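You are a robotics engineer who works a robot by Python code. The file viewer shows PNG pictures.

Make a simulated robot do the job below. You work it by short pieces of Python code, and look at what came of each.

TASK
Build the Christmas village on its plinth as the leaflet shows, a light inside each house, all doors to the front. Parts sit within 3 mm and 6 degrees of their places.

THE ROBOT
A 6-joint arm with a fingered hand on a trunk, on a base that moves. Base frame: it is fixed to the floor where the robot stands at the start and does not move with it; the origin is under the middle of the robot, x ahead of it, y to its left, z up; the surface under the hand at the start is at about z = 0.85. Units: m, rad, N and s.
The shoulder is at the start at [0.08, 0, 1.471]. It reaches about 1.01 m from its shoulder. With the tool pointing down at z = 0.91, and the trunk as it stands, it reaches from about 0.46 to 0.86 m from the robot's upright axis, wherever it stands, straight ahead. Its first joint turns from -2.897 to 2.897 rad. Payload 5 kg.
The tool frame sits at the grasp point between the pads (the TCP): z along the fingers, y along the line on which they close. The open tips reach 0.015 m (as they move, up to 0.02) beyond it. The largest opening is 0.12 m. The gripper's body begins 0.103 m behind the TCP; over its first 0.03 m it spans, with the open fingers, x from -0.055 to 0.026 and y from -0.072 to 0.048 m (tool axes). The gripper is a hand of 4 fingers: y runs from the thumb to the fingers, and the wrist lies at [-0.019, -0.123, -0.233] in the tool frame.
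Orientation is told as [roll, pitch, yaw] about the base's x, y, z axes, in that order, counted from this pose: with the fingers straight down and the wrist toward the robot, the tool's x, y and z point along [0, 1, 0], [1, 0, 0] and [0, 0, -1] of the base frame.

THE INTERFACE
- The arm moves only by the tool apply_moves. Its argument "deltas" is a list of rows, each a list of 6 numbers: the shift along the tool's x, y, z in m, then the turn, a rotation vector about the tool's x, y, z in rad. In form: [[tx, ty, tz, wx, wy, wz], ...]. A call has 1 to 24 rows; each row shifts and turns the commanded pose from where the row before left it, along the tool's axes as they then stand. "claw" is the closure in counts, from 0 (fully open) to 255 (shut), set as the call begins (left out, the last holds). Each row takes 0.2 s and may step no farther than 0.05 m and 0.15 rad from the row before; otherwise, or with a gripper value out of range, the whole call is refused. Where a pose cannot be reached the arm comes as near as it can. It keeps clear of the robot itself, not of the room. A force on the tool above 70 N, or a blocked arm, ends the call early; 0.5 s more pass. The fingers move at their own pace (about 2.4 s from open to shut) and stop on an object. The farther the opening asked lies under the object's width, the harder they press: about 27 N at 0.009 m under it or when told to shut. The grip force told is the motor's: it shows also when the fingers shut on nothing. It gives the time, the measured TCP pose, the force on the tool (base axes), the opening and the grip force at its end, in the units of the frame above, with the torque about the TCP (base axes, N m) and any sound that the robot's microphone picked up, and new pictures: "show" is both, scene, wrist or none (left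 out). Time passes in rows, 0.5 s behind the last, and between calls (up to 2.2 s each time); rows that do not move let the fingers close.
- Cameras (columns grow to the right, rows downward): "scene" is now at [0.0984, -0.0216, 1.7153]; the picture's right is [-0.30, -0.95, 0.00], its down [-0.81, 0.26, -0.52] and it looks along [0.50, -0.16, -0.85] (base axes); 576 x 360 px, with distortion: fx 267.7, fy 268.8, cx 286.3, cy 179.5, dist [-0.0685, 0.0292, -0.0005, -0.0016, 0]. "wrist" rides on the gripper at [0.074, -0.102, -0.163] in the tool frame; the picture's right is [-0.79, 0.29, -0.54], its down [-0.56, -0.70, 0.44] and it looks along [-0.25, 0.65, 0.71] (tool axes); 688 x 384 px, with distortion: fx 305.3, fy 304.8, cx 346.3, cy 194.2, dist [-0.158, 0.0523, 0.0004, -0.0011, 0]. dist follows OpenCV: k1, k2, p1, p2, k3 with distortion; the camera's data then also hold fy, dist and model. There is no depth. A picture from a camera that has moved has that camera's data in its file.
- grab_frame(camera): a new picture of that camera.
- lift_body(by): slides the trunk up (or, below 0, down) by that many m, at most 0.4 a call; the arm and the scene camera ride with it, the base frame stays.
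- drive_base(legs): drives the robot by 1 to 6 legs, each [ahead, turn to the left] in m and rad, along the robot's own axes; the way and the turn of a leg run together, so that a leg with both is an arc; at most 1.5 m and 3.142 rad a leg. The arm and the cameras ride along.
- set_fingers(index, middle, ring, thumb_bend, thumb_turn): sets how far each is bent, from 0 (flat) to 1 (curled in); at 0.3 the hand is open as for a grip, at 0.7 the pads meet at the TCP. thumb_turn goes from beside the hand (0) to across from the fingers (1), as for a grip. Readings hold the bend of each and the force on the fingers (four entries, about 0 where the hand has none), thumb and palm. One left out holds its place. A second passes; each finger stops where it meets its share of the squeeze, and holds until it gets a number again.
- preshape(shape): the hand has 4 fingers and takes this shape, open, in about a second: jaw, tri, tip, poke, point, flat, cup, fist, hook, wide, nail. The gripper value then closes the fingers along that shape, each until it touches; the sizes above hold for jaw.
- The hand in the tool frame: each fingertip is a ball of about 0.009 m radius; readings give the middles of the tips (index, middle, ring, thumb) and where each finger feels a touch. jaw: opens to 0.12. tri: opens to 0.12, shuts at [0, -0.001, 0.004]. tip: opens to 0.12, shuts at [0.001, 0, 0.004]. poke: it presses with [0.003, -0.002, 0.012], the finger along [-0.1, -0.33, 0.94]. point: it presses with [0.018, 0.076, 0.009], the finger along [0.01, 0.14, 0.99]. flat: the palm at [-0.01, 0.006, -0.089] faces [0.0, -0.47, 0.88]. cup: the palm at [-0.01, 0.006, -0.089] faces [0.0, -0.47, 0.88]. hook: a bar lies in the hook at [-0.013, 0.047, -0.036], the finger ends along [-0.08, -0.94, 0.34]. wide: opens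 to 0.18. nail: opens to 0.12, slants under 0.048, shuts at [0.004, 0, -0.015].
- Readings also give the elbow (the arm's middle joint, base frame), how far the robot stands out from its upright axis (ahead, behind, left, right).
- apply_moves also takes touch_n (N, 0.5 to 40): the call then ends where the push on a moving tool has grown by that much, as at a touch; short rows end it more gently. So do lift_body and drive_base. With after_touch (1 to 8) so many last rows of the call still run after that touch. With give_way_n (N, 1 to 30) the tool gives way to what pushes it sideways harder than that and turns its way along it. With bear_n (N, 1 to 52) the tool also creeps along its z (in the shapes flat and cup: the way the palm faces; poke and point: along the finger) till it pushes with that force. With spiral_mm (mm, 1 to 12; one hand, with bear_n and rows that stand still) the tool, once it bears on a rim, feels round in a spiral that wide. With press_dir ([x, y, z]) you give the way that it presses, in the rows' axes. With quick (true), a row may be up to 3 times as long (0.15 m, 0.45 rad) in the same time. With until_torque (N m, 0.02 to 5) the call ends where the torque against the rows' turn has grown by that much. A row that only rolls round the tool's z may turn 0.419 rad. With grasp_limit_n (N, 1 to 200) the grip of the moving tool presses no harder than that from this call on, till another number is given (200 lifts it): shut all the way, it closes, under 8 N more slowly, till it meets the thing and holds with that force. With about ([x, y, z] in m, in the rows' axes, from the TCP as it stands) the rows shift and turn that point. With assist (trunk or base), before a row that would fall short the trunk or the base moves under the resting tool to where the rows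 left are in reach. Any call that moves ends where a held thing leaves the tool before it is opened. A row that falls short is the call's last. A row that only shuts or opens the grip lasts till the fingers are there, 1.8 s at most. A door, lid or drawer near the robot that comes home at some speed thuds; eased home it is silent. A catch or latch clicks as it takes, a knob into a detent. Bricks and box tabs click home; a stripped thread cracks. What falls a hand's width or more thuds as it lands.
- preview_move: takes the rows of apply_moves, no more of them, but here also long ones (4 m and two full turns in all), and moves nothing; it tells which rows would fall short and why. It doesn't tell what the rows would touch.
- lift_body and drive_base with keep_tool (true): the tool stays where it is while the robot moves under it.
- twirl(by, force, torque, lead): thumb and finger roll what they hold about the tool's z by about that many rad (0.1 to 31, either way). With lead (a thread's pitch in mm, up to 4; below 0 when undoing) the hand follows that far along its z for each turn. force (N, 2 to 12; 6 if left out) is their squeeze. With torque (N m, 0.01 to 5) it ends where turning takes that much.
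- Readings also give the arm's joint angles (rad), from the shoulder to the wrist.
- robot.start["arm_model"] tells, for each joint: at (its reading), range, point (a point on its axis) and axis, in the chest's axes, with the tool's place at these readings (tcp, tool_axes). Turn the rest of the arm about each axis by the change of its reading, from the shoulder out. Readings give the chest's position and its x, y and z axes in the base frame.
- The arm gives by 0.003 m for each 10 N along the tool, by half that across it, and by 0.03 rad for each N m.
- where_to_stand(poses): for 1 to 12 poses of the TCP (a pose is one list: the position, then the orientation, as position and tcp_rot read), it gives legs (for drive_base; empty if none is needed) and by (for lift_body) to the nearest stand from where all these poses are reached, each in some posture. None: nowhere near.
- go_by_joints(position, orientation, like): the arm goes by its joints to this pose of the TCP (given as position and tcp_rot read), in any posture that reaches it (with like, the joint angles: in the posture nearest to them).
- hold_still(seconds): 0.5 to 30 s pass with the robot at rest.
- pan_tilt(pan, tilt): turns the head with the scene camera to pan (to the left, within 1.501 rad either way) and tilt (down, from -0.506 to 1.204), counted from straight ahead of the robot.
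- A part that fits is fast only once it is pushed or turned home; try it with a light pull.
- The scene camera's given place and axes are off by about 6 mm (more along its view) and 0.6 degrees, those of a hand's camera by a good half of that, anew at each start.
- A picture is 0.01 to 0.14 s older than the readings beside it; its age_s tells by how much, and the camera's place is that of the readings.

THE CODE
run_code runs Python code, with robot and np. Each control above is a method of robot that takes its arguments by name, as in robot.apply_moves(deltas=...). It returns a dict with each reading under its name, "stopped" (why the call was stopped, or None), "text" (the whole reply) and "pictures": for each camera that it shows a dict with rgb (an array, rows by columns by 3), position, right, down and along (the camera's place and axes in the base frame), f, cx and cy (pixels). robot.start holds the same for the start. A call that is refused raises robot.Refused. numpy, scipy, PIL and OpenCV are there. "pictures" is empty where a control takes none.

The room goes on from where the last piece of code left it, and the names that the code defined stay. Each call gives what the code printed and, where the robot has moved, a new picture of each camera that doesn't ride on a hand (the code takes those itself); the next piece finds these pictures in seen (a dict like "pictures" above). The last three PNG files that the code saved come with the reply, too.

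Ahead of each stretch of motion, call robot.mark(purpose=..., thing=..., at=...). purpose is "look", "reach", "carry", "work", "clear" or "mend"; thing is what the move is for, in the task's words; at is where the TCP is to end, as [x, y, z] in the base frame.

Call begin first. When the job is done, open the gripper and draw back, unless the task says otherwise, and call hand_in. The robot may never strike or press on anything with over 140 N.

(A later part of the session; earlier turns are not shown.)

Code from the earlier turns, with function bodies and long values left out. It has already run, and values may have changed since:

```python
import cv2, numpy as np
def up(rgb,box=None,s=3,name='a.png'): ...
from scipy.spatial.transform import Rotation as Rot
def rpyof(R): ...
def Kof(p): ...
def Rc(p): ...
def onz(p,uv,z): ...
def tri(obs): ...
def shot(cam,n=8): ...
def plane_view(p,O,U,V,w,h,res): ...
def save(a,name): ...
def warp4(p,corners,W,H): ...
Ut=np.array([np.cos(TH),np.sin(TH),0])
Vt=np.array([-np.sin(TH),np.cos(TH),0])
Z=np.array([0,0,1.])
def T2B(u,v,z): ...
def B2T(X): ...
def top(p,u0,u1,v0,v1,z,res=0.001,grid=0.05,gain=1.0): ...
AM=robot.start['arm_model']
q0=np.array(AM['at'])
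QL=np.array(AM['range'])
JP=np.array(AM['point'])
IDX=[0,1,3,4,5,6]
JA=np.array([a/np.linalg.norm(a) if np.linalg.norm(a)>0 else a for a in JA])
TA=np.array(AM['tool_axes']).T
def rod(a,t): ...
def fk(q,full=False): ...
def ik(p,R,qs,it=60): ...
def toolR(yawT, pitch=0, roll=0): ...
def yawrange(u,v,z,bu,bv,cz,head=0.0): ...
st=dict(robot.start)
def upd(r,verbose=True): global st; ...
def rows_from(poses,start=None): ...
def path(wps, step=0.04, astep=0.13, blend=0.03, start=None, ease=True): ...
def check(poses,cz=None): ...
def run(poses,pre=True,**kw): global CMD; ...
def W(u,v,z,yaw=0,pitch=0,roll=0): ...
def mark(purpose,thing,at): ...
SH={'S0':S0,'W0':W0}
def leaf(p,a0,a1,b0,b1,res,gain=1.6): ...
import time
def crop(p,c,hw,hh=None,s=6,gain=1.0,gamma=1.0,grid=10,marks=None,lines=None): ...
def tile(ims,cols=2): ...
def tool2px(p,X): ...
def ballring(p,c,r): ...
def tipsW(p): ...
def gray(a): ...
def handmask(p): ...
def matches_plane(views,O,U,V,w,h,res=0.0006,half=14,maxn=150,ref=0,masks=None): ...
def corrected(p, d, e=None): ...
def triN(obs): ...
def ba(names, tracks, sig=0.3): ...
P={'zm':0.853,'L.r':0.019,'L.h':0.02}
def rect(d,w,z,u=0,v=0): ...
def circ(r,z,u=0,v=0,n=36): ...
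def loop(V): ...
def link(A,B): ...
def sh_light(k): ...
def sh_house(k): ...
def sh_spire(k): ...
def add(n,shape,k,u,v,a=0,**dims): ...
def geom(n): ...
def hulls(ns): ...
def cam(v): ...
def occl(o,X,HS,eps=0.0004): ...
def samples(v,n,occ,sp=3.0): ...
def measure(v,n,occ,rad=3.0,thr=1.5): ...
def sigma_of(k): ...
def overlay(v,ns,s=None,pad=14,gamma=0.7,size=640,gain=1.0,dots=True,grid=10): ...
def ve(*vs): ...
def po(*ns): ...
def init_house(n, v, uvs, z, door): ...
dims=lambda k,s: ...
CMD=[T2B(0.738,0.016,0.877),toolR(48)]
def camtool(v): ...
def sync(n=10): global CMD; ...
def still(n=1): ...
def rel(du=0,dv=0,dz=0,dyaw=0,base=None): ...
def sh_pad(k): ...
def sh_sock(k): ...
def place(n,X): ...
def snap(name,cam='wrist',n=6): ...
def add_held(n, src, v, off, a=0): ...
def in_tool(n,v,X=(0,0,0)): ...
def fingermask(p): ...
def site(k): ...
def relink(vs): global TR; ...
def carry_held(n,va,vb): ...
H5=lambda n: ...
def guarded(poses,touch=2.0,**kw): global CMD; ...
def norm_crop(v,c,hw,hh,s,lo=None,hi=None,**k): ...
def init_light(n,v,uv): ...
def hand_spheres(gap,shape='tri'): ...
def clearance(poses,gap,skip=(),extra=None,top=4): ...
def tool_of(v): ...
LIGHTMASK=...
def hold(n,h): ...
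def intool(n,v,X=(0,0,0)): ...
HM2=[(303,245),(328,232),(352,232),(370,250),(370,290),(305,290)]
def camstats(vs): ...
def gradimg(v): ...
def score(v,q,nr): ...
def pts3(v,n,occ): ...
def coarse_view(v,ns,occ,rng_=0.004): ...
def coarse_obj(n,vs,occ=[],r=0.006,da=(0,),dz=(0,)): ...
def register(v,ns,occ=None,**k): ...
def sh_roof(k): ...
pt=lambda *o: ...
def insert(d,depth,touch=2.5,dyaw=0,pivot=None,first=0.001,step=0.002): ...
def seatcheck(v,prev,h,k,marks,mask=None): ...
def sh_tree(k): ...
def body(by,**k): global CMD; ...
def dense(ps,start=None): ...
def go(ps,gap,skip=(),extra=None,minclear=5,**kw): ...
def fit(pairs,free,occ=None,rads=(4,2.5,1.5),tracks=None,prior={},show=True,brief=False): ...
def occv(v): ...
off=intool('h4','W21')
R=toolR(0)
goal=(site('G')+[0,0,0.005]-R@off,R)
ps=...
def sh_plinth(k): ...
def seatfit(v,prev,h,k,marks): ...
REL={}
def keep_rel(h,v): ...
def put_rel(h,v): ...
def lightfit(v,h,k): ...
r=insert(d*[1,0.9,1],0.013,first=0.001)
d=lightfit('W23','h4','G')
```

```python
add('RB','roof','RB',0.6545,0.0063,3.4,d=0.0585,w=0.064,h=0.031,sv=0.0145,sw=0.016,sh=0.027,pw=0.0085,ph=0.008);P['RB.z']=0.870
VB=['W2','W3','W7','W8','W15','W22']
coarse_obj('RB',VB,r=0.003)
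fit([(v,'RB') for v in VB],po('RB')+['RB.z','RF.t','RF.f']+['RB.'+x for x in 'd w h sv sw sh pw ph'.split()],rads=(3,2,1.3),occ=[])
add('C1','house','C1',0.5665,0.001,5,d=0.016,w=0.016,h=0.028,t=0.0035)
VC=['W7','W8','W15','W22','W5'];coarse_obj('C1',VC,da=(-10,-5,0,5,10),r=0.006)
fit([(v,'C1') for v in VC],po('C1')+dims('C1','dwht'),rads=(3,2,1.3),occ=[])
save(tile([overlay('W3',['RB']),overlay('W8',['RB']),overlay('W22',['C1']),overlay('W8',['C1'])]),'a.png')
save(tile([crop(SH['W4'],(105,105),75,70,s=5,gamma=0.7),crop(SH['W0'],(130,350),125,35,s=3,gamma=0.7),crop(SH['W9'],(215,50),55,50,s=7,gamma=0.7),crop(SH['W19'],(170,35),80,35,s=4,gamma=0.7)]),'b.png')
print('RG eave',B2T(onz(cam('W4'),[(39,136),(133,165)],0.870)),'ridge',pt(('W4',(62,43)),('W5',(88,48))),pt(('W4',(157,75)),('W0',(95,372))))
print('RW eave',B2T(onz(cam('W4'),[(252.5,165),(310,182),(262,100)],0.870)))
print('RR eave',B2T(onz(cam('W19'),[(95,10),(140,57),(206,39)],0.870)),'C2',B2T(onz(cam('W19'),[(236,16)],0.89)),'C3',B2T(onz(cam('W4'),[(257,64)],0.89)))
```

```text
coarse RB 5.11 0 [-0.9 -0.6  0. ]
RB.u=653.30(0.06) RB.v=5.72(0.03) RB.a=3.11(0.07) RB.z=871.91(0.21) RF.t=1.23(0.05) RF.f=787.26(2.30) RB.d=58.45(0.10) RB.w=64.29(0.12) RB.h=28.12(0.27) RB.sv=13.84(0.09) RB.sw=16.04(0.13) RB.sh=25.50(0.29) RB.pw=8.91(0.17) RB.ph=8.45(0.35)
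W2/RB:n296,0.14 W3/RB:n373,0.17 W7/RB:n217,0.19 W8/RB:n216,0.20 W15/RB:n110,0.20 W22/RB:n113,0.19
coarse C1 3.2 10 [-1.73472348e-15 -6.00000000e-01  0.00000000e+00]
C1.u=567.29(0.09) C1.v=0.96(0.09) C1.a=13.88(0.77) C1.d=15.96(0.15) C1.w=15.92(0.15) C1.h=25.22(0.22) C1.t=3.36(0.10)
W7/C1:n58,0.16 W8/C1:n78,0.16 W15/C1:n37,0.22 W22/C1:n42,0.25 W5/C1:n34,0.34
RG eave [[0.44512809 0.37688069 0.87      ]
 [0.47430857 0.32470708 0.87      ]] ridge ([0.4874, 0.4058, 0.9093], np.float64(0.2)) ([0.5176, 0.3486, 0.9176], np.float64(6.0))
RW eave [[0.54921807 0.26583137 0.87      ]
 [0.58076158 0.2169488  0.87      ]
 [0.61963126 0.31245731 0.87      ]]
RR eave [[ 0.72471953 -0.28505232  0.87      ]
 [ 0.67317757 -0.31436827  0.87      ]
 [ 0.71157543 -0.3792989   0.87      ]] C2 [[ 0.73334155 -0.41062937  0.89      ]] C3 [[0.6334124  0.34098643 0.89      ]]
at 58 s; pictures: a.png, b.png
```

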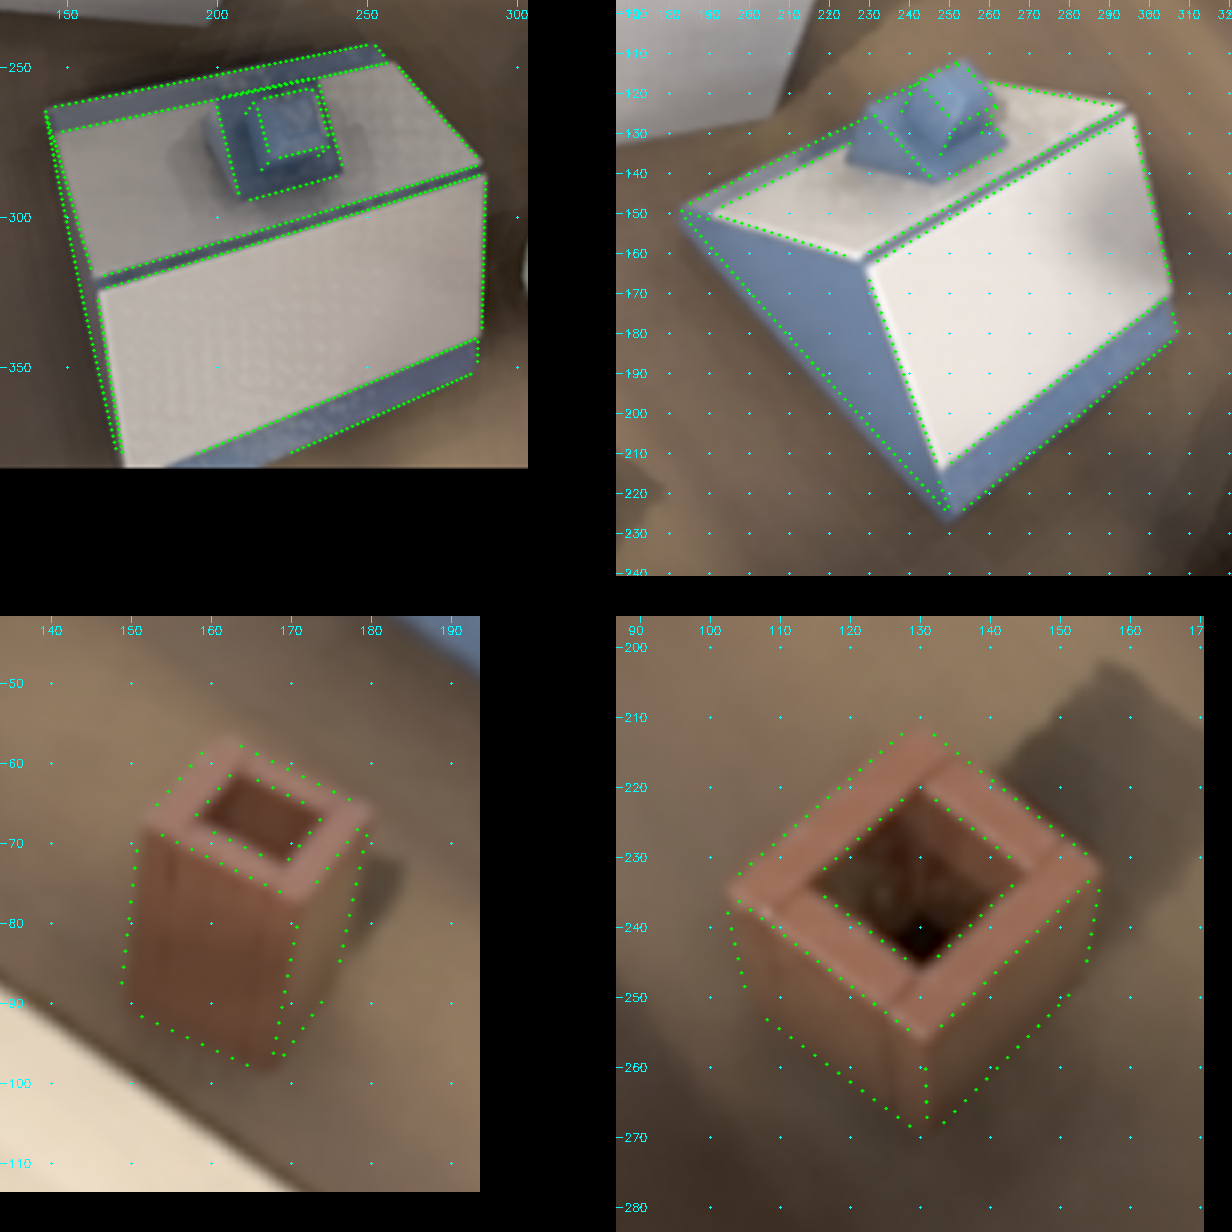

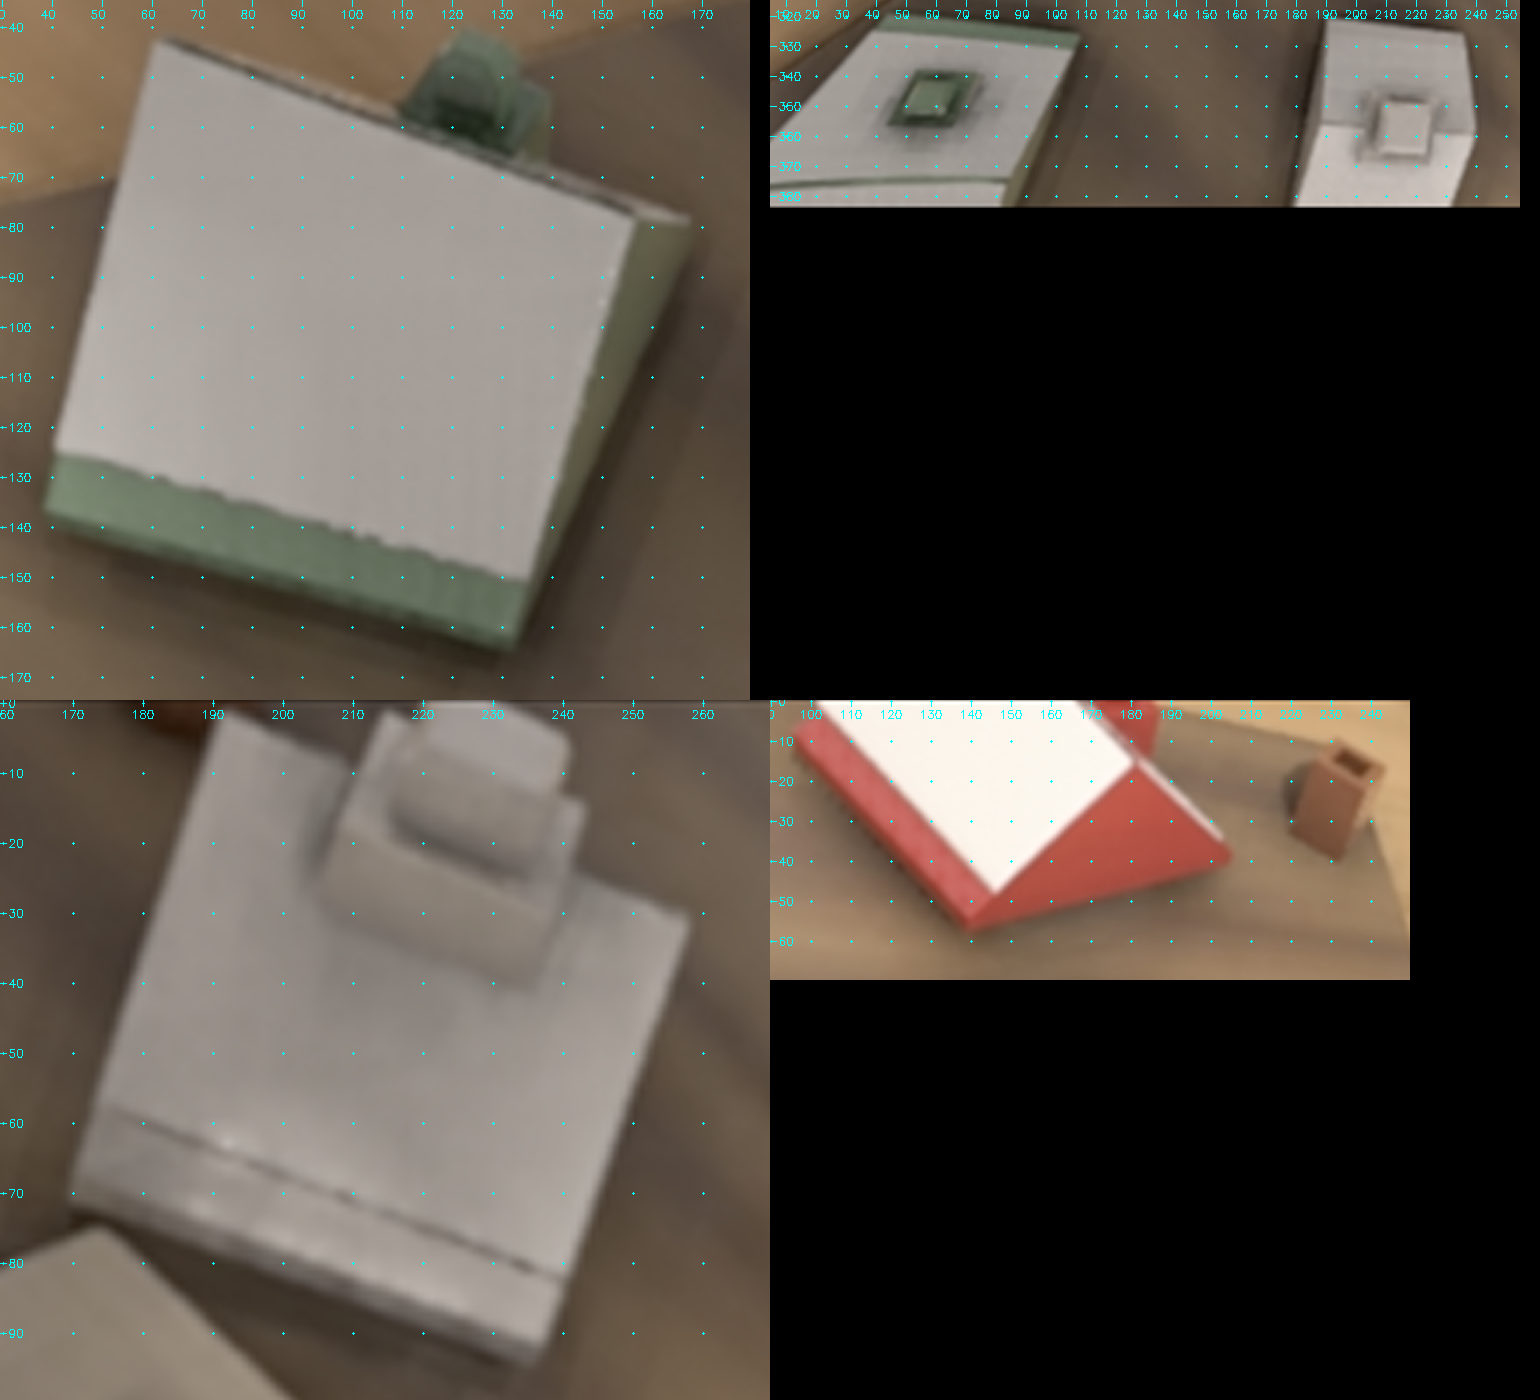

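```python
def sh_roof(k):
    # origin: middle of the underside; ridge along x; chimney seat toward +y
    d,w,h=[P[k+'.'+x] for x in 'dwh'];e=P['RF.e'];A=rect(d,w,0);L=np.hypot(w/2,h-e);nn=np.array([0,(h-e)/L,w/2/L])*P['RF.t'];E=loop(A);pcs=[A,rect(d,w,e)]
    for s in (1,-1):
        f=P['RF.f'];top=np.array([0,0,h]);lo=np.array([0,s*w/2*f,e+(h-e)*(1-f)]);n_=nn*[1,s,1];x=np.array([d/2,0,0])
        Q=np.array([top+x+n_,top-x+n_,lo-x+n_,lo+x+n_]);E+=loop(Q);pcs.append(Q)
        E+=link(np.array([lo+x,lo-x]),np.array([[d/2,s*w/2,e],[-d/2,s*w/2,e]]))
    H=[np.concatenate(pcs)]
    sv,sw,sh_,pw,ph=[P[k+'.'+x] for x in('sv','sw','sh','pw','ph')]
    S=rect(sw,sw,sh_,0,sv);G=rect(pw,pw,sh_+ph-0.001,0,sv);G0=rect(pw,pw,sh_,0,sv)
    E+=loop(S)+loop(G)+link(G,G0);H+=[np.r_[S,rect(sw,sw,0.002,0,sv)],np.r_[G,G0]]
    return E,H
P['RF.e']=0.0015;P['RB.z']=0.8705;P['RB.h']=0.0295;P['RB.sh']=0.027
RD=lambda k:[k+'.'+x for x in 'd w h sv sw sh pw ph'.split()]
fit([(v,'RB') for v in VB],po('RB')+['RB.z','RF.t','RF.f','RF.e']+RD('RB'),rads=(2,1.3),occ=[])
c=(np.array([0.4451,0.3769])+np.array([0.4743,0.3247]))/2+0.047*np.array([0.873,0.488])
add('RG','roof','RG',c[0],c[1],-60.8,d=0.0585,w=0.094,h=0.0385,sv=0.021,sw=0.016,sh=0.030,pw=0.0085,ph=0.0085);P['RG.z']=P['RB.z']
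c=(np.array([0.5492,0.2658])+np.array([0.5808,0.2169]))/2+0.042*np.array([0.838,0.545])
add('RW','roof','RW',c[0],c[1],-57,d=0.0585,w=0.084,h=0.036,sv=0.0,sw=0.026,sh=0.040,pw=0.017,ph=0.0085);P['RW.z']=P['RB.z']
add('RR','roof','RR',0.718,-0.332,-149.8,d=0.0585,w=0.074,h=0.033,sv=0.0165,sw=0.016,sh=0.028,pw=0.0085,ph=0.0085);P['RR.z']=P['RB.z']
for n,vs in (('RG',['W0','W4','W5','W6']),('RW',['W0','W1','W2','W4','W5','W6','W9','W11']),('RR',['W19','W20'])):
    coarse_obj(n,vs,r=0.004,da=(-2,0,2))
    fit([(v,n) for v in vs],po(n)+(RD(n) if n!='RR' else dims(n,'wh')),rads=(3,2,1.3),occ=[])
add('C2','house','C1',0.7345,-0.4115,0);add('C3','house','C1',0.635,0.342,0)
for n,vs in (('C2',['W19']),('C3',['W0','W1','W4','W5','W6'])):
    coarse_obj(n,vs,r=0.005,da=range(-45,45,5));fit([(v,n) for v in vs],po(n),rads=(2,1.3),occ=[])
save(tile([overlay('W4',['RG']),overlay('W4',['RW']),overlay('W19',['RR','C2']),overlay('W0',['C3','RW']),overlay('W9',['RW']),overlay('W1',['RW'])],3),'a.png')
```

```text
RB.u=653.32(0.06) RB.v=5.70(0.03) RB.a=3.08(0.07) RB.z=869.09(0.17) RF.t=1.26(0.05) RF.f=782.72(2.59) RF.e=2.57(0.27) RB.d=58.40(0.10) RB.w=64.53(0.17) RB.h=30.98(0.25) RB.sv=13.88(0.09) RB.sw=16.04(0.13) RB.sh=28.28(0.29) RB.pw=8.94(0.17) RB.ph=9.35(0.35)
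W2/RB:n269,0.12 W3/RB:n337,0.14 W7/RB:n196,0.19 W8/RB:n226,0.20 W15/RB:n123,0.28 W22/RB:n123,0.17
coarse RG 3.14 2 [-0.8  3.2  0. ]
RG.u=499.80(0.07) RG.v=376.37(0.07) RG.a=-58.03(0.10) RG.d=58.65(0.08) RG.w=92.14(0.18) RG.h=43.66(0.12) RG.sv=20.10(0.27) RG.sw=16.03(0.31) RG.sh=34.80(0.63) RG.pw=9.71(0.35) RG.ph=6.41(0.73)
W0/RG:n156,0.27 W4/RG:n214,0.21 W5/RG:n215,0.15 W6/RG:n218,0.20
coarse RW 3.59 0 [-1.2  0.4  0. ]
RW.u=598.81(0.08) RW.v=264.74(0.06) RW.a=-56.32(0.11) RW.d=58.32(0.10) RW.w=85.55(0.23) RW.h=40.99(0.17) RW.sv=-0.27(0.13) RW.sw=25.82(0.17) RW.sh=43.78(0.20) RW.pw=17.84(0.20) RW.ph=4.04(0.35)
W0/RW:n125,0.27 W1/RW:n202,0.38 W2/RW:n101,0.41 W4/RW:n123,0.16 W5/RW:n141,0.20 W6/RW:n125,0.25 W9/RW:n119,0.19 W11/RW:n118,0.20
coarse RR 5.03 0 [-0.8  1.6  0. ]
RR.u=715.91(0.27) RR.v=-330.09(0.31) RR.a=-149.61(0.38) RR.w=74.31(0.81) RR.h=36.36(0.55)
W19/RR:n96,0.37 W20/RR:n29,0.23
coarse C2 4.23 -35 [3.5 0.5 0. ]
C2.u=737.88(0.64) C2.v=-411.13(0.41) C2.a=-35.52(2.54)
W19/C2:n32,0.17
coarse C3 2.77 -10 [3. 2. 0.]
C3.u=637.95(0.14) C3.v=343.89(0.16) C3.a=-11.33(1.51)
W0/C3:n23,0.32 W1/C3:n33,0.27 W4/C3:n31,0.27 W5/C3:n34,0.30 W6/C3:n33,0.35
at 58 s; pictures: a.png
```

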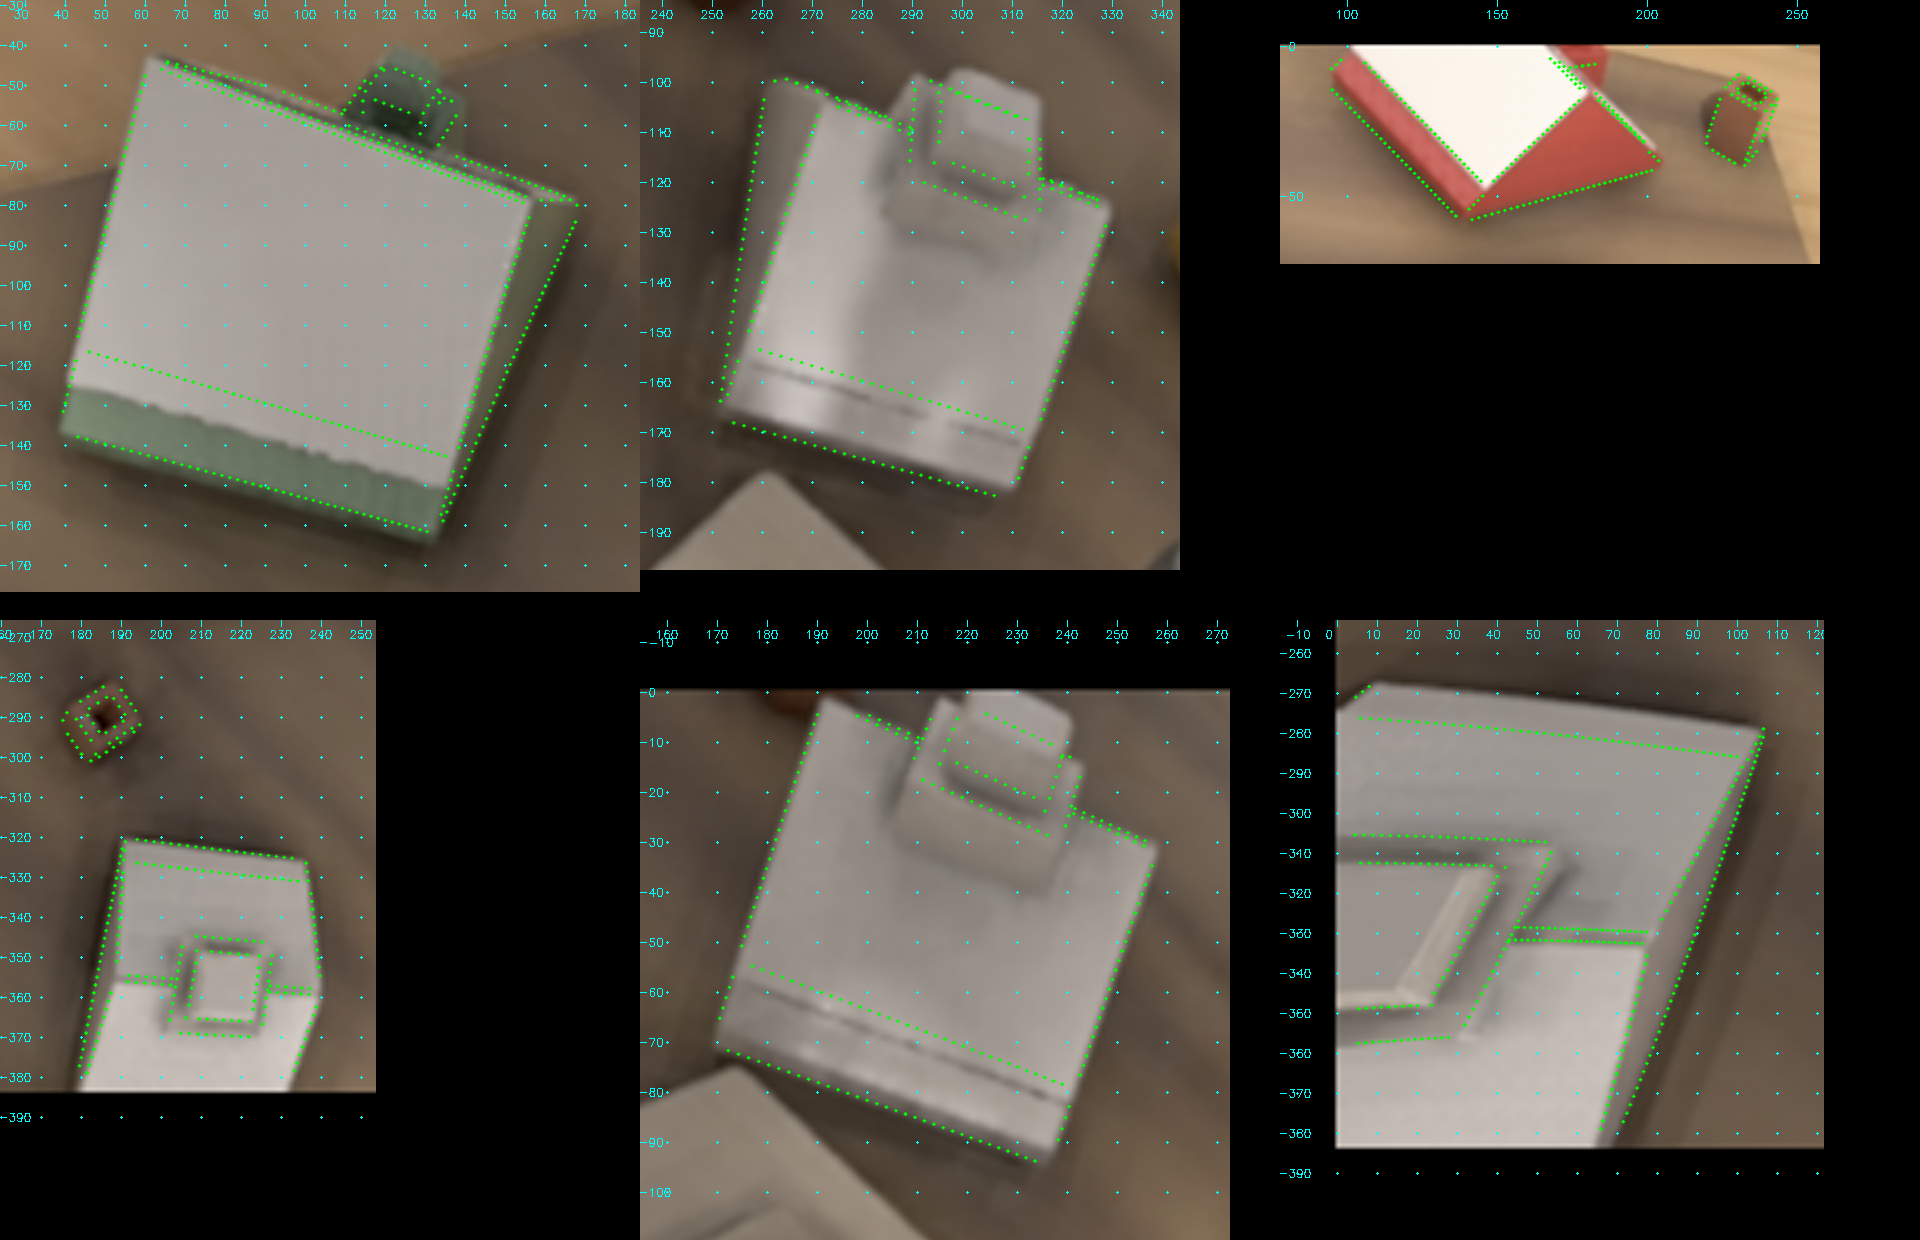

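```python
def lean(yawT,roll=0,pitch=0):
    # roll: wrist leans toward tool +x (deg) about the pinch line; pitch: wrist leans toward the fingers' side
    return toolR(yawT)@Rot.from_euler('YX',[-np.radians(roll),np.radians(pitch)]).as_matrix()
def solve(u,v,z,yaw,roll,pitch,cz,bu=0,bv=0):
    ch=T2B(bu,bv,cz);p=T2B(u,v,z)-ch;y0=np.degrees(np.arctan2(v-bv,u-bu))
    q=q0.copy();q[0]=-np.arctan2(p[1],p[0]);pn=np.r_[p[:2]/np.linalg.norm(p[:2])*0.62,-0.56]
    for t in np.linspace(0,1,9): q,e=ik(pn,lean(y0+(yaw-y0)*t,roll*t,pitch*t),q,12)
    for t in (0.5,1): q,e=ik(pn+(p-pn)*t,lean(yaw,roll,pitch),q,40)
    mg=np.minimum(q-QL[:,0],QL[:,1]-q);mg[3]=min(q[3]-0.30,mg[3])
    return (mg[IDX].min() if e<6e-4 else -1),q
print(np.round(lean(0,20,0)@[0,0,-1]@np.array([Ut,Vt,Z]).T,2),np.round(lean(0,0,20)@[0,0,-1]@np.array([Ut,Vt,Z]).T,2))
def okcz(u,v,zs,yaw,roll=0,pitch=0,**k):
    o=[cz for cz in np.arange(1.14,1.561,0.03) if all(solve(u,v,z,yaw,roll,pitch,cz,**k)[0]>0.04 for z in zs)]
    return (round(o[0],2),round(o[-1],2)) if o else None
t0=time.time()
for name,(u,v,z),(U,V,Zp),opts in [('HG',(0.615,-0.181,0.924),(0.492,-0.181,0.943),[(-178.25,0),(-88.25,90),(91.75,-90)]),('HB',(0.723,0.373,0.95),(0.493,-0.055,0.97),[(-28.3,90),(-118.3,0),(61.7,180),(151.7,-90)]),('HW',(0.6216,0.086,0.932),(0.493,0.067,0.952),[(-102.2,0),(-12.2,90)]),('HR',(0.7325,-0.152,0.914),(0.494,0.194,0.934),[(-60.5,0)]),('RR',(0.718,-0.332,0.886),(0.494,0.194,0.957),[(-149.8,0),(30.2,180)])]:
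    for g,pl in opts:
        for roll in (0,-15,15):
            print(name,g,pl,'roll',roll,'pick',okcz(u,v,(z,z+0.07),g,roll),'place',okcz(U,V,(Zp,Zp+0.045),pl,roll))
print(time.time()-t0)
```

```text
[0.   0.34 0.94] [ 0.34 -0.    0.94]
HG -178.25 0 roll 0 pick None place (np.float64(1.35), np.float64(1.56))
HG -178.25 0 roll -15 pick None place (np.float64(1.38), np.float64(1.56))
HG -178.25 0 roll 15 pick None place (np.float64(1.35), np.float64(1.56))
HG -88.25 90 roll 0 pick (np.float64(1.41), np.float64(1.56)) place None
HG -88.25 90 roll -15 pick (np.float64(1.35), np.float64(1.56)) place None
HG -88.25 90 roll 15 pick (np.float64(1.47), np.float64(1.56)) place None
HG 91.75 -90 roll 0 pick (np.float64(1.53), np.float64(1.53)) place (np.float64(1.47), np.float64(1.56))
HG 91.75 -90 roll -15 pick None place (np.float64(1.38), np.float64(1.56))
HG 91.75 -90 roll 15 pick (np.float64(1.5), np.float64(1.56)) place (np.float64(1.53), np.float64(1.56))
HB -28.3 90 roll 0 pick (np.float64(1.17), np.float64(1.53)) place None
HB -28.3 90 roll -15 pick (np.float64(1.14), np.float64(1.56)) place None
HB -28.3 90 roll 15 pick (np.float64(1.14), np.float64(1.38)) place (np.float64(1.56), np.float64(1.56))
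HB -118.3 0 roll 0 pick None place (np.float64(1.38), np.float64(1.56))
HB -118.3 0 roll -15 pick None place (np.float64(1.38), np.float64(1.56))
HB -118.3 0 roll 15 pick None place (np.float64(1.38), np.float64(1.56))
HB 61.7 180 roll 0 pick (np.float64(1.14), np.float64(1.53)) place None
HB 61.7 180 roll -15 pick (np.float64(1.14), np.float64(1.44)) place None
HB 61.7 180 roll 15 pick (np.float64(1.14), np.float64(1.56)) place None
HB 151.7 -90 roll 0 pick None place (np.float64(1.56), np.float64(1.56))
HB 151.7 -90 roll -15 pick None place (np.float64(1.47), np.float64(1.56))
HB 151.7 -90 roll 15 pick None place None
HW -102.2 0 roll 0 pick None place (np.float64(1.38), np.float64(1.56))
HW -102.2 0 roll -15 pick (np.float64(1.53), np.float64(1.56)) place (np.float64(1.35), np.float64(1.56))
HW -102.2 0 roll 15 pick None place (np.float64(1.38), np.float64(1.56))
HW -12.2 90 roll 0 pick (np.float64(1.32), np.float64(1.56)) place (np.float64(1.56), np.float64(1.56))
HW -12.2 90 roll -15 pick (np.float64(1.29), np.float64(1.56)) place None
HW -12.2 90 roll 15 pick (np.float64(1.32), np.float64(1.56)) place (np.float64(1.47), np.float64(1.56))
HR -60.5 0 roll 0 pick (np.float64(1.23), np.float64(1.56)) place (np.float64(1.35), np.float64(1.56))
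HR -60.5 0 roll -15 pick (np.float64(1.2), np.float64(1.56)) place (np.float64(1.32), np.float64(1.56))
HR -60.5 0 roll 15 pick (np.float64(1.26), np.float64(1.53)) place (np.float64(1.38), np.float64(1.56))
RR -149.8 0 roll 0 pick None place (np.float64(1.38), np.float64(1.56))
RR -149.8 0 roll -15 pick None place (np.float64(1.35), np.float64(1.56))
RR -149.8 0 roll 15 pick None place (np.float64(1.38), np.float64(1.56))
RR 30.2 180 roll 0 pick (np.float64(1.14), np.float64(1.38)) place None
RR 30.2 180 roll -15 pick (np.float64(1.14), np.float64(1.14)) place None
RR 30.2 180 roll 15 pick (np.float64(1.14), np.float64(1.5)) place None
73.60449981689453
at 58 s; pictures: none, as the robot has not moved
```

```python
def okcz(u,v,zs,yaw,roll=0,pitch=0,czs=np.arange(1.14,1.561,0.03),bu=0,bv=0):
    o=[];qs=[solve(u,v,z,yaw,roll,pitch,1.5,bu,bv)[1] for z in zs];R=lean(yaw,roll,pitch)
    for cz in czs[::-1]:
        ok=True
        for i,z in enumerate(zs):
            q,e=ik(T2B(u-bu,v-bv,z-cz),R,qs[i],25);qs[i]=q;mg=np.minimum(q-QL[:,0],QL[:,1]-q);mg[3]=min(q[3]-0.30,mg[3]);ok&=(e<6e-4 and mg[IDX].min()>0.04)
        if ok: o.append(float(round(cz,2)))
    return (o[-1],o[0]) if o else None
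hi=np.arange(1.38,1.561,0.03)
for back in (0,0.05,0.09,0.13):
    b=dict(bu=-0.973*back,bv=-0.23*back);print('back',back)
    print('  HB pick',[okcz(0.723,0.373,(0.95,1.02),-28.3,r_,**b) for r_ in (0,10,20)],'place',[okcz(0.493,-0.055,(0.97,1.015),90,r_,czs=hi,**b) for r_ in (0,10,20)])
    print('  HW pick',[okcz(0.6216,0.086,(0.932,1.0),-12.2,r_,**b) for r_ in (0,10)],'place',[okcz(0.493,0.067,(0.952,0.997),90,r_,czs=hi,**b) for r_ in (0,10)])
    print('  HG pick',[okcz(0.615,-0.181,(0.924,0.99),-88.25,r_,**b) for r_ in (0,10)],'place',[okcz(0.492,-0.181,(0.943,0.988),90,r_,czs=hi,**b) for r_ in (0,10)])
    print('  RR pick',[okcz(0.716,-0.33,(0.886,0.95),30.4,0,p_,**b) for p_ in (0,10)],'place180',[okcz(0.494,0.194,(0.957,0.985),y_,0,p_,czs=hi,**b) for p_ in (0,10) for y_ in (180,-180)])
print('RR direct',[(r_,p_,okcz(0.716,-0.33,(0.886,0.92),-149.6,r_,p_)) for r_ in (-20,-30,-40) for p_ in (0,10,20)])
```

```text
back 0
  HB pick [(1.17, 1.53), (1.17, 1.44), None] place [None, None, (1.53, 1.56)]
  HW pick [(1.32, 1.56), (1.32, 1.56)] place [(1.56, 1.56), (1.5, 1.56)]
  HG pick [(1.41, 1.56), (1.44, 1.56)] place [None, None]
  RR pick [None, (1.14, 1.38)] place180 [None, None, None, None]
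back 0.05
  HB pick [None, None, None] place [None, (1.56, 1.56), (1.5, 1.56)]
  HW pick [(1.29, 1.56), (1.29, 1.56)] place [(1.53, 1.56), (1.47, 1.56)]
  HG pick [(1.38, 1.56), (1.41, 1.56)] place [None, (1.56, 1.56)]
  RR pick [(1.14, 1.29), None] place180 [None, None, None, None]
back 0.09
  HB pick [None, None, None] place [(1.56, 1.56), (1.53, 1.56), (1.47, 1.56)]
  HW pick [(1.26, 1.56), (1.26, 1.56)] place [(1.5, 1.56), (1.44, 1.56)]
  HG pick [(1.35, 1.56), (1.38, 1.53)] place [(1.56, 1.56), (1.53, 1.56)]
  RR pick [None, None] place180 [None, None, None, None]
back 0.13
  HB pick [None, None, None] place [(1.53, 1.56), (1.5, 1.56), (1.44, 1.56)]
  HW pick [(1.2, 1.56), (1.2, 1.56)] place [(1.47, 1.56), (1.41, 1.56)]
  HG pick [(1.32, 1.53), None] place [(1.53, 1.56), (1.5, 1.56)]
  RR pick [None, None] place180 [None, None, None, None]
RR direct [(-20, 0, None), (-20, 10, None), (-20, 20, None), (-30, 0, None), (-30, 10, None), (-30, 20, (1.2, 1.5)), (-40, 0, None), (-40, 10, None), (-40, 20, None)]
at 58 s; pictures: none, as the robot has not moved
```

```python
WC=TA.T@(JP[5]-np.array(AM['tcp']));HA=TA.T@JA[6];L1_=np.linalg.norm(JP[3]-JP[1]);L2_=np.linalg.norm(JP[5]-JP[3]);print(WC,HA,L1_,L2_)
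def margins(p,R,cz,bu=0,bv=0):
    cz=np.atleast_1d(cz);w=p+R@WC-T2B(bu,bv,0)-[0.0803,-0.0014,0];r=np.hypot(w[0],w[1]);h=w[2]-cz;D=np.hypot(r,h)
    be=np.arccos(np.clip((L2_**2+D**2-L1_**2)/(2*L2_*D),-1,1));al=np.arctan2(h,r)+be
    f=np.c_[np.cos(al)*w[0]/r,np.cos(al)*w[1]/r,np.sin(al)];ang=np.arccos(f@(R@HA))
    el=np.pi-np.arccos(np.clip((L1_**2+L2_**2-D**2)/(2*L1_*L2_),-1,1))
    return np.minimum(2.007-ang,2.566-el),L1_+L2_-D
CZ=np.arange(1.10,1.5601,0.01)
def okcz(u,v,zs,yaw,roll=0,pitch=0,mg=0.04,**b):
    ok=np.ones(len(CZ),bool);R=lean(yaw,roll,pitch)
    for z in zs: a,s=margins(T2B(u,v,z),R,CZ,**b);ok&=(a>mg)&(s>0.006)
    return (round(float(CZ[ok][0]),2),round(float(CZ[ok][-1]),2)) if ok.any() else None
print(margins(CMD[0],CMD[1],st['chest position'][2]),st['joint angles'])
for back in (0,0.05,0.09,0.13):
    b=dict(bu=-0.973*back,bv=-0.23*back);print('back',back)
    print('  HB pick',[okcz(0.723,0.373,(0.95,1.0),-28.3,r_,**b) for r_ in (0,10,20)],'place',[okcz(0.493,-0.055,(0.97,1.015),90,r_,**b) for r_ in (0,10,20)])
    print('  HW pick',[okcz(0.6216,0.086,(0.932,1.0),-12.2,r_,**b) for r_ in (0,10)],'place',[okcz(0.493,0.067,(0.952,0.997),90,r_,**b) for r_ in (0,10)])
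    print('  HG pick',[okcz(0.615,-0.181,(0.924,0.99),91.75,r_,**b) for r_ in (0,10)],'place',[okcz(0.492,-0.181,(0.943,0.988),-90,r_,**b) for r_ in (0,10)])
    print('  RR pick',[okcz(0.716,-0.33,(0.886,0.92),30.4,0,p_,**b) for p_ in (0,10)],'place180',[okcz(0.494,0.194,(0.957,0.975),180,0,p_,**b) for p_ in (0,10,20)])
print('RR direct',[(r_,p_,okcz(0.716,-0.33,(0.886,0.90),-149.6,r_,p_)) for r_ in (-20,-30,-40) for p_ in (0,10,20)])
print('HB pitch',[(r_,p_,okcz(0.723,0.373,(0.95,1.0),-28.3,r_,p_),okcz(0.493,-0.055,(0.97,1.015),90,r_,p_)) for r_ in (10,15,20,25) for p_ in (0,-8)])
for bu,bv in [(0.03,0),(0.03,-0.1),(0.03,-0.2),(0.03,-0.3),(0.03,-0.5)]: print(bu,bv,[(r_,p_,okcz(0.716,-0.33,(0.886,0.90),-149.6,r_,p_,bu=bu,bv=bv)) for r_ in (-10,-20) for p_ in (0,10)])
```

```text
[-0.01944111 -0.12290195 -0.2330039 ] [-1.99007439e-05  6.01822517e-01  7.98629893e-01] 0.4090007090458401 0.3420492654574776
(array([0.59681384]), array([0.29155728])) [0.874, 0.019, 0.0, 2.037, 0.368, -1.522, -0.56]
back 0
  HB pick [(1.1, 1.52), (1.1, 1.44), (1.1, 1.3)] place [None, (1.54, 1.56), (1.49, 1.56)]
  HW pick [(1.27, 1.56), (1.28, 1.56)] place [(1.5, 1.56), (1.45, 1.56)]
  HG pick [(1.47, 1.53), (1.45, 1.56)] place [(1.41, 1.56), (1.46, 1.56)]
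  RR pick [(1.1, 1.4), (1.1, 1.37)] place180 [None, None, None]
back 0.05
  HB pick [(1.1, 1.42), (1.18, 1.24), None] place [(1.54, 1.56), (1.5, 1.56), (1.45, 1.56)]
  HW pick [(1.23, 1.56), (1.23, 1.56)] place [(1.47, 1.56), (1.42, 1.56)]
  HG pick [(1.41, 1.45), (1.4, 1.52)] place [(1.4, 1.56), (1.45, 1.56)]
  RR pick [(1.1, 1.3), (1.1, 1.22)] place180 [None, None, (1.55, 1.56)]
back 0.09
  HB pick [(1.19, 1.23), None, None] place [(1.51, 1.56), (1.47, 1.56), (1.42, 1.56)]
  HW pick [(1.18, 1.56), (1.18, 1.56)] place [(1.44, 1.56), (1.4, 1.56)]
  HG pick [(1.34, 1.37), (1.34, 1.46)] place [(1.39, 1.56), (1.44, 1.56)]
  RR pick [None, None] place180 [(1.53, 1.53), (1.54, 1.56), (1.53, 1.56)]
back 0.13
  HB pick [None, None, None] place [(1.48, 1.56), (1.44, 1.56), (1.39, 1.56)]
  HW pick [(1.11, 1.56), (1.1, 1.56)] place [(1.41, 1.56), (1.36, 1.56)]
  HG pick [None, (1.26, 1.38)] place [(1.38, 1.56), (1.42, 1.56)]
  RR pick [None, None] place180 [None, (1.5, 1.54), (1.5, 1.56)]
RR direct [(-20, 0, (1.16, 1.28)), (-20, 10, (1.17, 1.39)), (-20, 20, (1.16, 1.47)), (-30, 0, (1.13, 1.34)), (-30, 10, (1.12, 1.43)), (-30, 20, (1.1, 1.5)), (-40, 0, (1.1, 1.36)), (-40, 10, (1.1, 1.45)), (-40, 20, (1.1, 1.51))]
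HB pitch [(10, 0, (1.1, 1.44), (1.54, 1.56)), (10, -8, (1.1, 1.46), (1.55, 1.56)), (15, 0, (1.1, 1.38), (1.51, 1.56)), (15, -8, (1.1, 1.41), (1.53, 1.56)), (20, 0, (1.1, 1.3), (1.49, 1.56)), (20, -8, (1.1, 1.36), (1.51, 1.56)), (25, 0, None, (1.46, 1.56)), (25, -8, (1.1, 1.28), (1.48, 1.56))]
0.03 0 [(-10, 0, (1.23, 1.29)), (-10, 10, (1.25, 1.4)), (-20, 0, (1.22, 1.37)), (-20, 10, (1.22, 1.45))]
0.03 -0.1 [(-10, 0, (1.32, 1.37)), (-10, 10, (1.33, 1.46)), (-20, 0, (1.31, 1.42)), (-20, 10, (1.3, 1.5))]
0.03 -0.2 [(-10, 0, (1.37, 1.4)), (-10, 10, (1.38, 1.49)), (-20, 0, (1.37, 1.43)), (-20, 10, (1.36, 1.52))]
0.03 -0.3 [(-10, 0, (1.39, 1.4)), (-10, 10, (1.4, 1.49)), (-20, 0, (1.39, 1.42)), (-20, 10, (1.39, 1.51))]
0.03 -0.5 [(-10, 0, None), (-10, 10, (1.38, 1.4)), (-20, 0, None), (-20, 10, (1.37, 1.4))]
at 58 s; pictures: none, as the robot has not moved
```

```python
def margins(p,R,cz,bu=0,bv=0):
    cz=np.atleast_1d(cz);w=p+R@WC-T2B(bu,bv,0)-[0.0803,-0.0014,0];r=np.hypot(w[0],w[1]);h=w[2]-cz;D=np.hypot(r,h)
    be=np.arccos(np.clip((L2_**2+D**2-L1_**2)/(2*L2_*D),-1,1));al=np.arctan2(h,r)+be+0.1133
    f=np.c_[np.cos(al)*w[0]/r,np.cos(al)*w[1]/r,np.sin(al)];ang=np.arccos(f@(R@HA))
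    el=np.pi-np.arccos(np.clip((L1_**2+L2_**2-D**2)/(2*L1_*L2_),-1,1))+0.208
    return np.minimum(2.007-ang,2.566-el),L1_+L2_-D-0.003
print(margins(CMD[0],CMD[1],st['chest position'][2]),2.007+st['joint angles'][5])
for back in (0,0.05,0.09,0.13):
    b=dict(bu=-0.973*back,bv=-0.23*back);print('back',back)
    print('  HB pick',[okcz(0.723,0.373,(0.95,1.0),-28.3,r_,**b) for r_ in (0,10,20)],'place',[okcz(0.493,-0.055,(0.97,1.015),90,r_,**b) for r_ in (0,10,20)])
    print('  HW pick',[okcz(0.6216,0.086,(0.932,1.0),-12.2,r_,**b) for r_ in (0,10)],'place',[okcz(0.493,0.067,(0.952,0.997),90,r_,**b) for r_ in (0,10)])
    print('  HG pick',[okcz(0.615,-0.181,(0.924,0.99),91.75,r_,**b) for r_ in (0,5,10)],'place',[okcz(0.492,-0.181,(0.943,0.988),-90,r_,**b) for r_ in (0,5,10)])
    print('  RR pick',[okcz(0.716,-0.33,(0.886,0.92),30.4,0,p_,**b) for p_ in (0,10)],'place180',[okcz(0.494,0.194,(0.957,0.975),180,0,p_,**b) for p_ in (0,10,20)])
print('RR direct',[(r_,p_,okcz(0.716,-0.33,(0.886,0.90),-149.6,r_,p_)) for r_ in (-20,-30,-40) for p_ in (0,10,20)])
print('HB pitch',[(r_,p_,okcz(0.723,0.373,(0.95,1.0),-28.3,r_,p_),okcz(0.493,-0.055,(0.97,1.015),90,r_,p_)) for r_ in (10,15,20,25) for p_ in (0,-8)])
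for bu,bv in [(0.03,0),(0.03,-0.1),(0.03,-0.2),(0.03,-0.3),(0.03,-0.5)]: print(bu,bv,[(r_,p_,okcz(0.716,-0.33,(0.886,0.90),-149.6,r_,p_,bu=bu,bv=bv)) for r_ in (-10,-20) for p_ in (0,10)])
def w2s(*ws):
    return robot.where_to_stand(poses=[[float(x) for x in np.r_[p,rpyof(R)]] for p,R in ws])['text']
print(w2s(W(0.723,0.373,0.95,-118.3)));print(w2s(W(0.716,-0.33,0.886,-149.6)));print(w2s(W(0.494,0.194,0.957,180),W(0.494,0.194,0.975,180)));print(w2s(W(0.493,-0.055,0.97,90),W(0.493,-0.055,1.015,90)))
```

```text
(array([0.49116095]), array([0.28855728])) 0.4850000000000001
back 0
  HB pick [(1.14, 1.52), (1.14, 1.43), (1.12, 1.28)] place [None, None, (1.53, 1.56)]
  HW pick [(1.32, 1.56), (1.32, 1.56)] place [(1.54, 1.56), (1.49, 1.56)]
  HG pick [(1.51, 1.52), (1.51, 1.55), (1.5, 1.56)] place [(1.45, 1.56), (1.47, 1.56), (1.5, 1.56)]
  RR pick [(1.1, 1.39), (1.1, 1.36)] place180 [None, None, None]
back 0.05
  HB pick [(1.1, 1.41), None, None] place [None, (1.54, 1.56), (1.49, 1.56)]
  HW pick [(1.28, 1.56), (1.29, 1.56)] place [(1.51, 1.56), (1.46, 1.56)]
  HG pick [None, (1.45, 1.48), (1.44, 1.52)] place [(1.45, 1.56), (1.47, 1.56), (1.49, 1.56)]
  RR pick [(1.1, 1.29), (1.12, 1.19)] place180 [None, None, None]
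back 0.09
  HB pick [None, None, None] place [(1.55, 1.56), (1.52, 1.56), (1.46, 1.56)]
  HW pick [(1.24, 1.56), (1.24, 1.56)] place [(1.49, 1.56), (1.44, 1.56)]
  HG pick [None, (1.39, 1.41), (1.39, 1.46)] place [(1.44, 1.56), (1.46, 1.56), (1.48, 1.56)]
  RR pick [None, None] place180 [None, None, None]
back 0.13
  HB pick [None, None, None] place [(1.52, 1.56), (1.48, 1.56), (1.43, 1.56)]
  HW pick [(1.19, 1.56), (1.19, 1.56)] place [(1.46, 1.56), (1.41, 1.56)]
  HG pick [None, None, (1.32, 1.37)] place [(1.42, 1.56), (1.45, 1.56), (1.47, 1.56)]
  RR pick [None, None] place180 [None, (1.53, 1.54), (1.54, 1.56)]
RR direct [(-20, 0, (1.22, 1.26)), (-20, 10, (1.23, 1.38)), (-20, 20, (1.23, 1.46)), (-30, 0, (1.2, 1.33)), (-30, 10, (1.18, 1.43)), (-30, 20, (1.17, 1.49)), (-40, 0, (1.13, 1.35)), (-40, 10, (1.1, 1.44)), (-40, 20, (1.1, 1.5))]
HB pitch [(10, 0, (1.14, 1.43), None), (10, -8, (1.1, 1.45), None), (15, 0, (1.1, 1.37), (1.55, 1.56)), (15, -8, (1.1, 1.4), None), (20, 0, (1.12, 1.28), (1.53, 1.56)), (20, -8, (1.1, 1.34), (1.55, 1.56)), (25, 0, None, (1.5, 1.56)), (25, -8, (1.1, 1.26), (1.52, 1.56))]
0.03 0 [(-10, 0, (1.28, 1.28)), (-10, 10, (1.3, 1.39)), (-20, 0, (1.28, 1.36)), (-20, 10, (1.27, 1.45))]
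0.03 -0.1 [(-10, 0, (1.36, 1.36)), (-10, 10, (1.37, 1.46)), (-20, 0, (1.36, 1.41)), (-20, 10, (1.35, 1.49))]
0.03 -0.2 [(-10, 0, None), (-10, 10, (1.42, 1.49)), (-20, 0, (1.4, 1.42)), (-20, 10, (1.4, 1.51))]
0.03 -0.3 [(-10, 0, None), (-10, 10, (1.44, 1.49)), (-20, 0, None), (-20, 10, (1.43, 1.5))]
0.03 -0.5 [(-10, 0, None), (-10, 10, None), (-20, 0, None), (-20, 10, None)]
legs: [[0.0, 1.03], [0.8746, 0.0], [0.0, -1.03]]
by: 0.0
legs: None
by: None
legs: None
by: None
legs: [[0.0, 0.785], [-0.1061, 0.0], [0.0, -0.785]]
by: 0.1
at 58 s; pictures: scene
```

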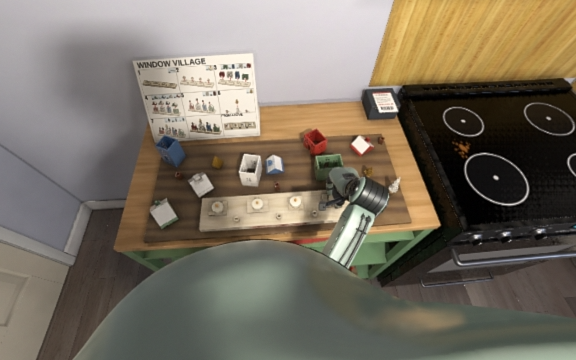

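```python
add('L4p','light','L',*B2T(site('G'))[:2]);P['L4p.z']=0.8835
mark('clear','fourth light',rel(dz=0.11)[0])
r=run(still(1),claw=144)
r=body(0.11)
snap('W24');register('W24',['PL','pB','t2','t3','HW','RB','HG'],occ=['PL','L3p'])
fit([('W24','L4p')],['L4p.u','L4p.v','L4p.z'],rads=(3,1.5),occ=['pG']);print(B2T(site('G')))
up(SH['W24']['rgb'],None,2,'a.png');save(overlay('W24',['L4p','pG'],size=700),'b.png')
def WL(u,v,z,yaw,roll=0,pitch=0): return (T2B(u,v,z),lean(yaw,roll,pitch))
def check(ps,cz=None):
    cz=cz or st['chest position'][2];m=np.array([np.ravel(margins(p,R,cz)) for p,R in ps]);return round(float(m[:,0].min()),3),round(float(m[:,1].min()),4)
goal=WL(P['HG.u'],P['HG.v'],0.965,P['HG.a']+270,7)
ps=path([WL(0.60,-0.181,0.99,75,6),goal]);print(check(ps),len(ps),clearance(dense(ps),0.105))
```

```text
t 59.5 T [ 0.4925 -0.1794  0.9061] rpyT [-0.06  0.11  0.18] F [-1.2, -0.3, 0.1] tq [0.01, -0.01, 0.05] gap 0.0511 grip 0.0 ff [0.1, 0.1, 0.1, 0.0, 0.0, 0.0] chest 1.4207 stopped: None {}
t 61.4 T [ 0.4916 -0.18    1.0141] rpyT [-0.06  0.11  0.06] F [0.6, -0.8, -0.1] tq [0.02, 0.02, 0.02] gap 0.0507 grip 0.0 ff [0.1, 0.0, 0.1, 0.0, 0.0, 0.0] chest 1.5306 stopped: None {}
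sync [ 0.4921 -0.1794  1.0151] vs old [-0.21  0.18 -0.15] [ 0.   -0.06  0.07] rms 0.94
coarse W24 [-0.5  1.5  0. ] 5.94
W24.e0=-0.32(0.28) W24.e1=1.22(0.29) W24.e2=-0.20(0.18) W24.e3=-1.27(0.75) W24.e4=0.09(0.90) W24.e5=0.29(0.51)
W24/PL:n331,0.16 W24/pB:n85,0.34 W24/t2:n40,0.21 W24/t3:n40,0.13 W24/HW:n226,0.19 W24/RB:n102,0.20 W24/HG:n120,0.18
L4p.u=492.23(0.96) L4p.v=-180.45(0.71) L4p.z=883.66(2.57)
W24/L4p:n36,0.11
[ 0.4923251  -0.1812992   0.88867767]
(0.171, 0.0444) 14 [('HG', 17), ('HR', 43), ('TGo', 62), ('PL', 67)]
at 61 s; pictures: scene, a.png, b.png
```

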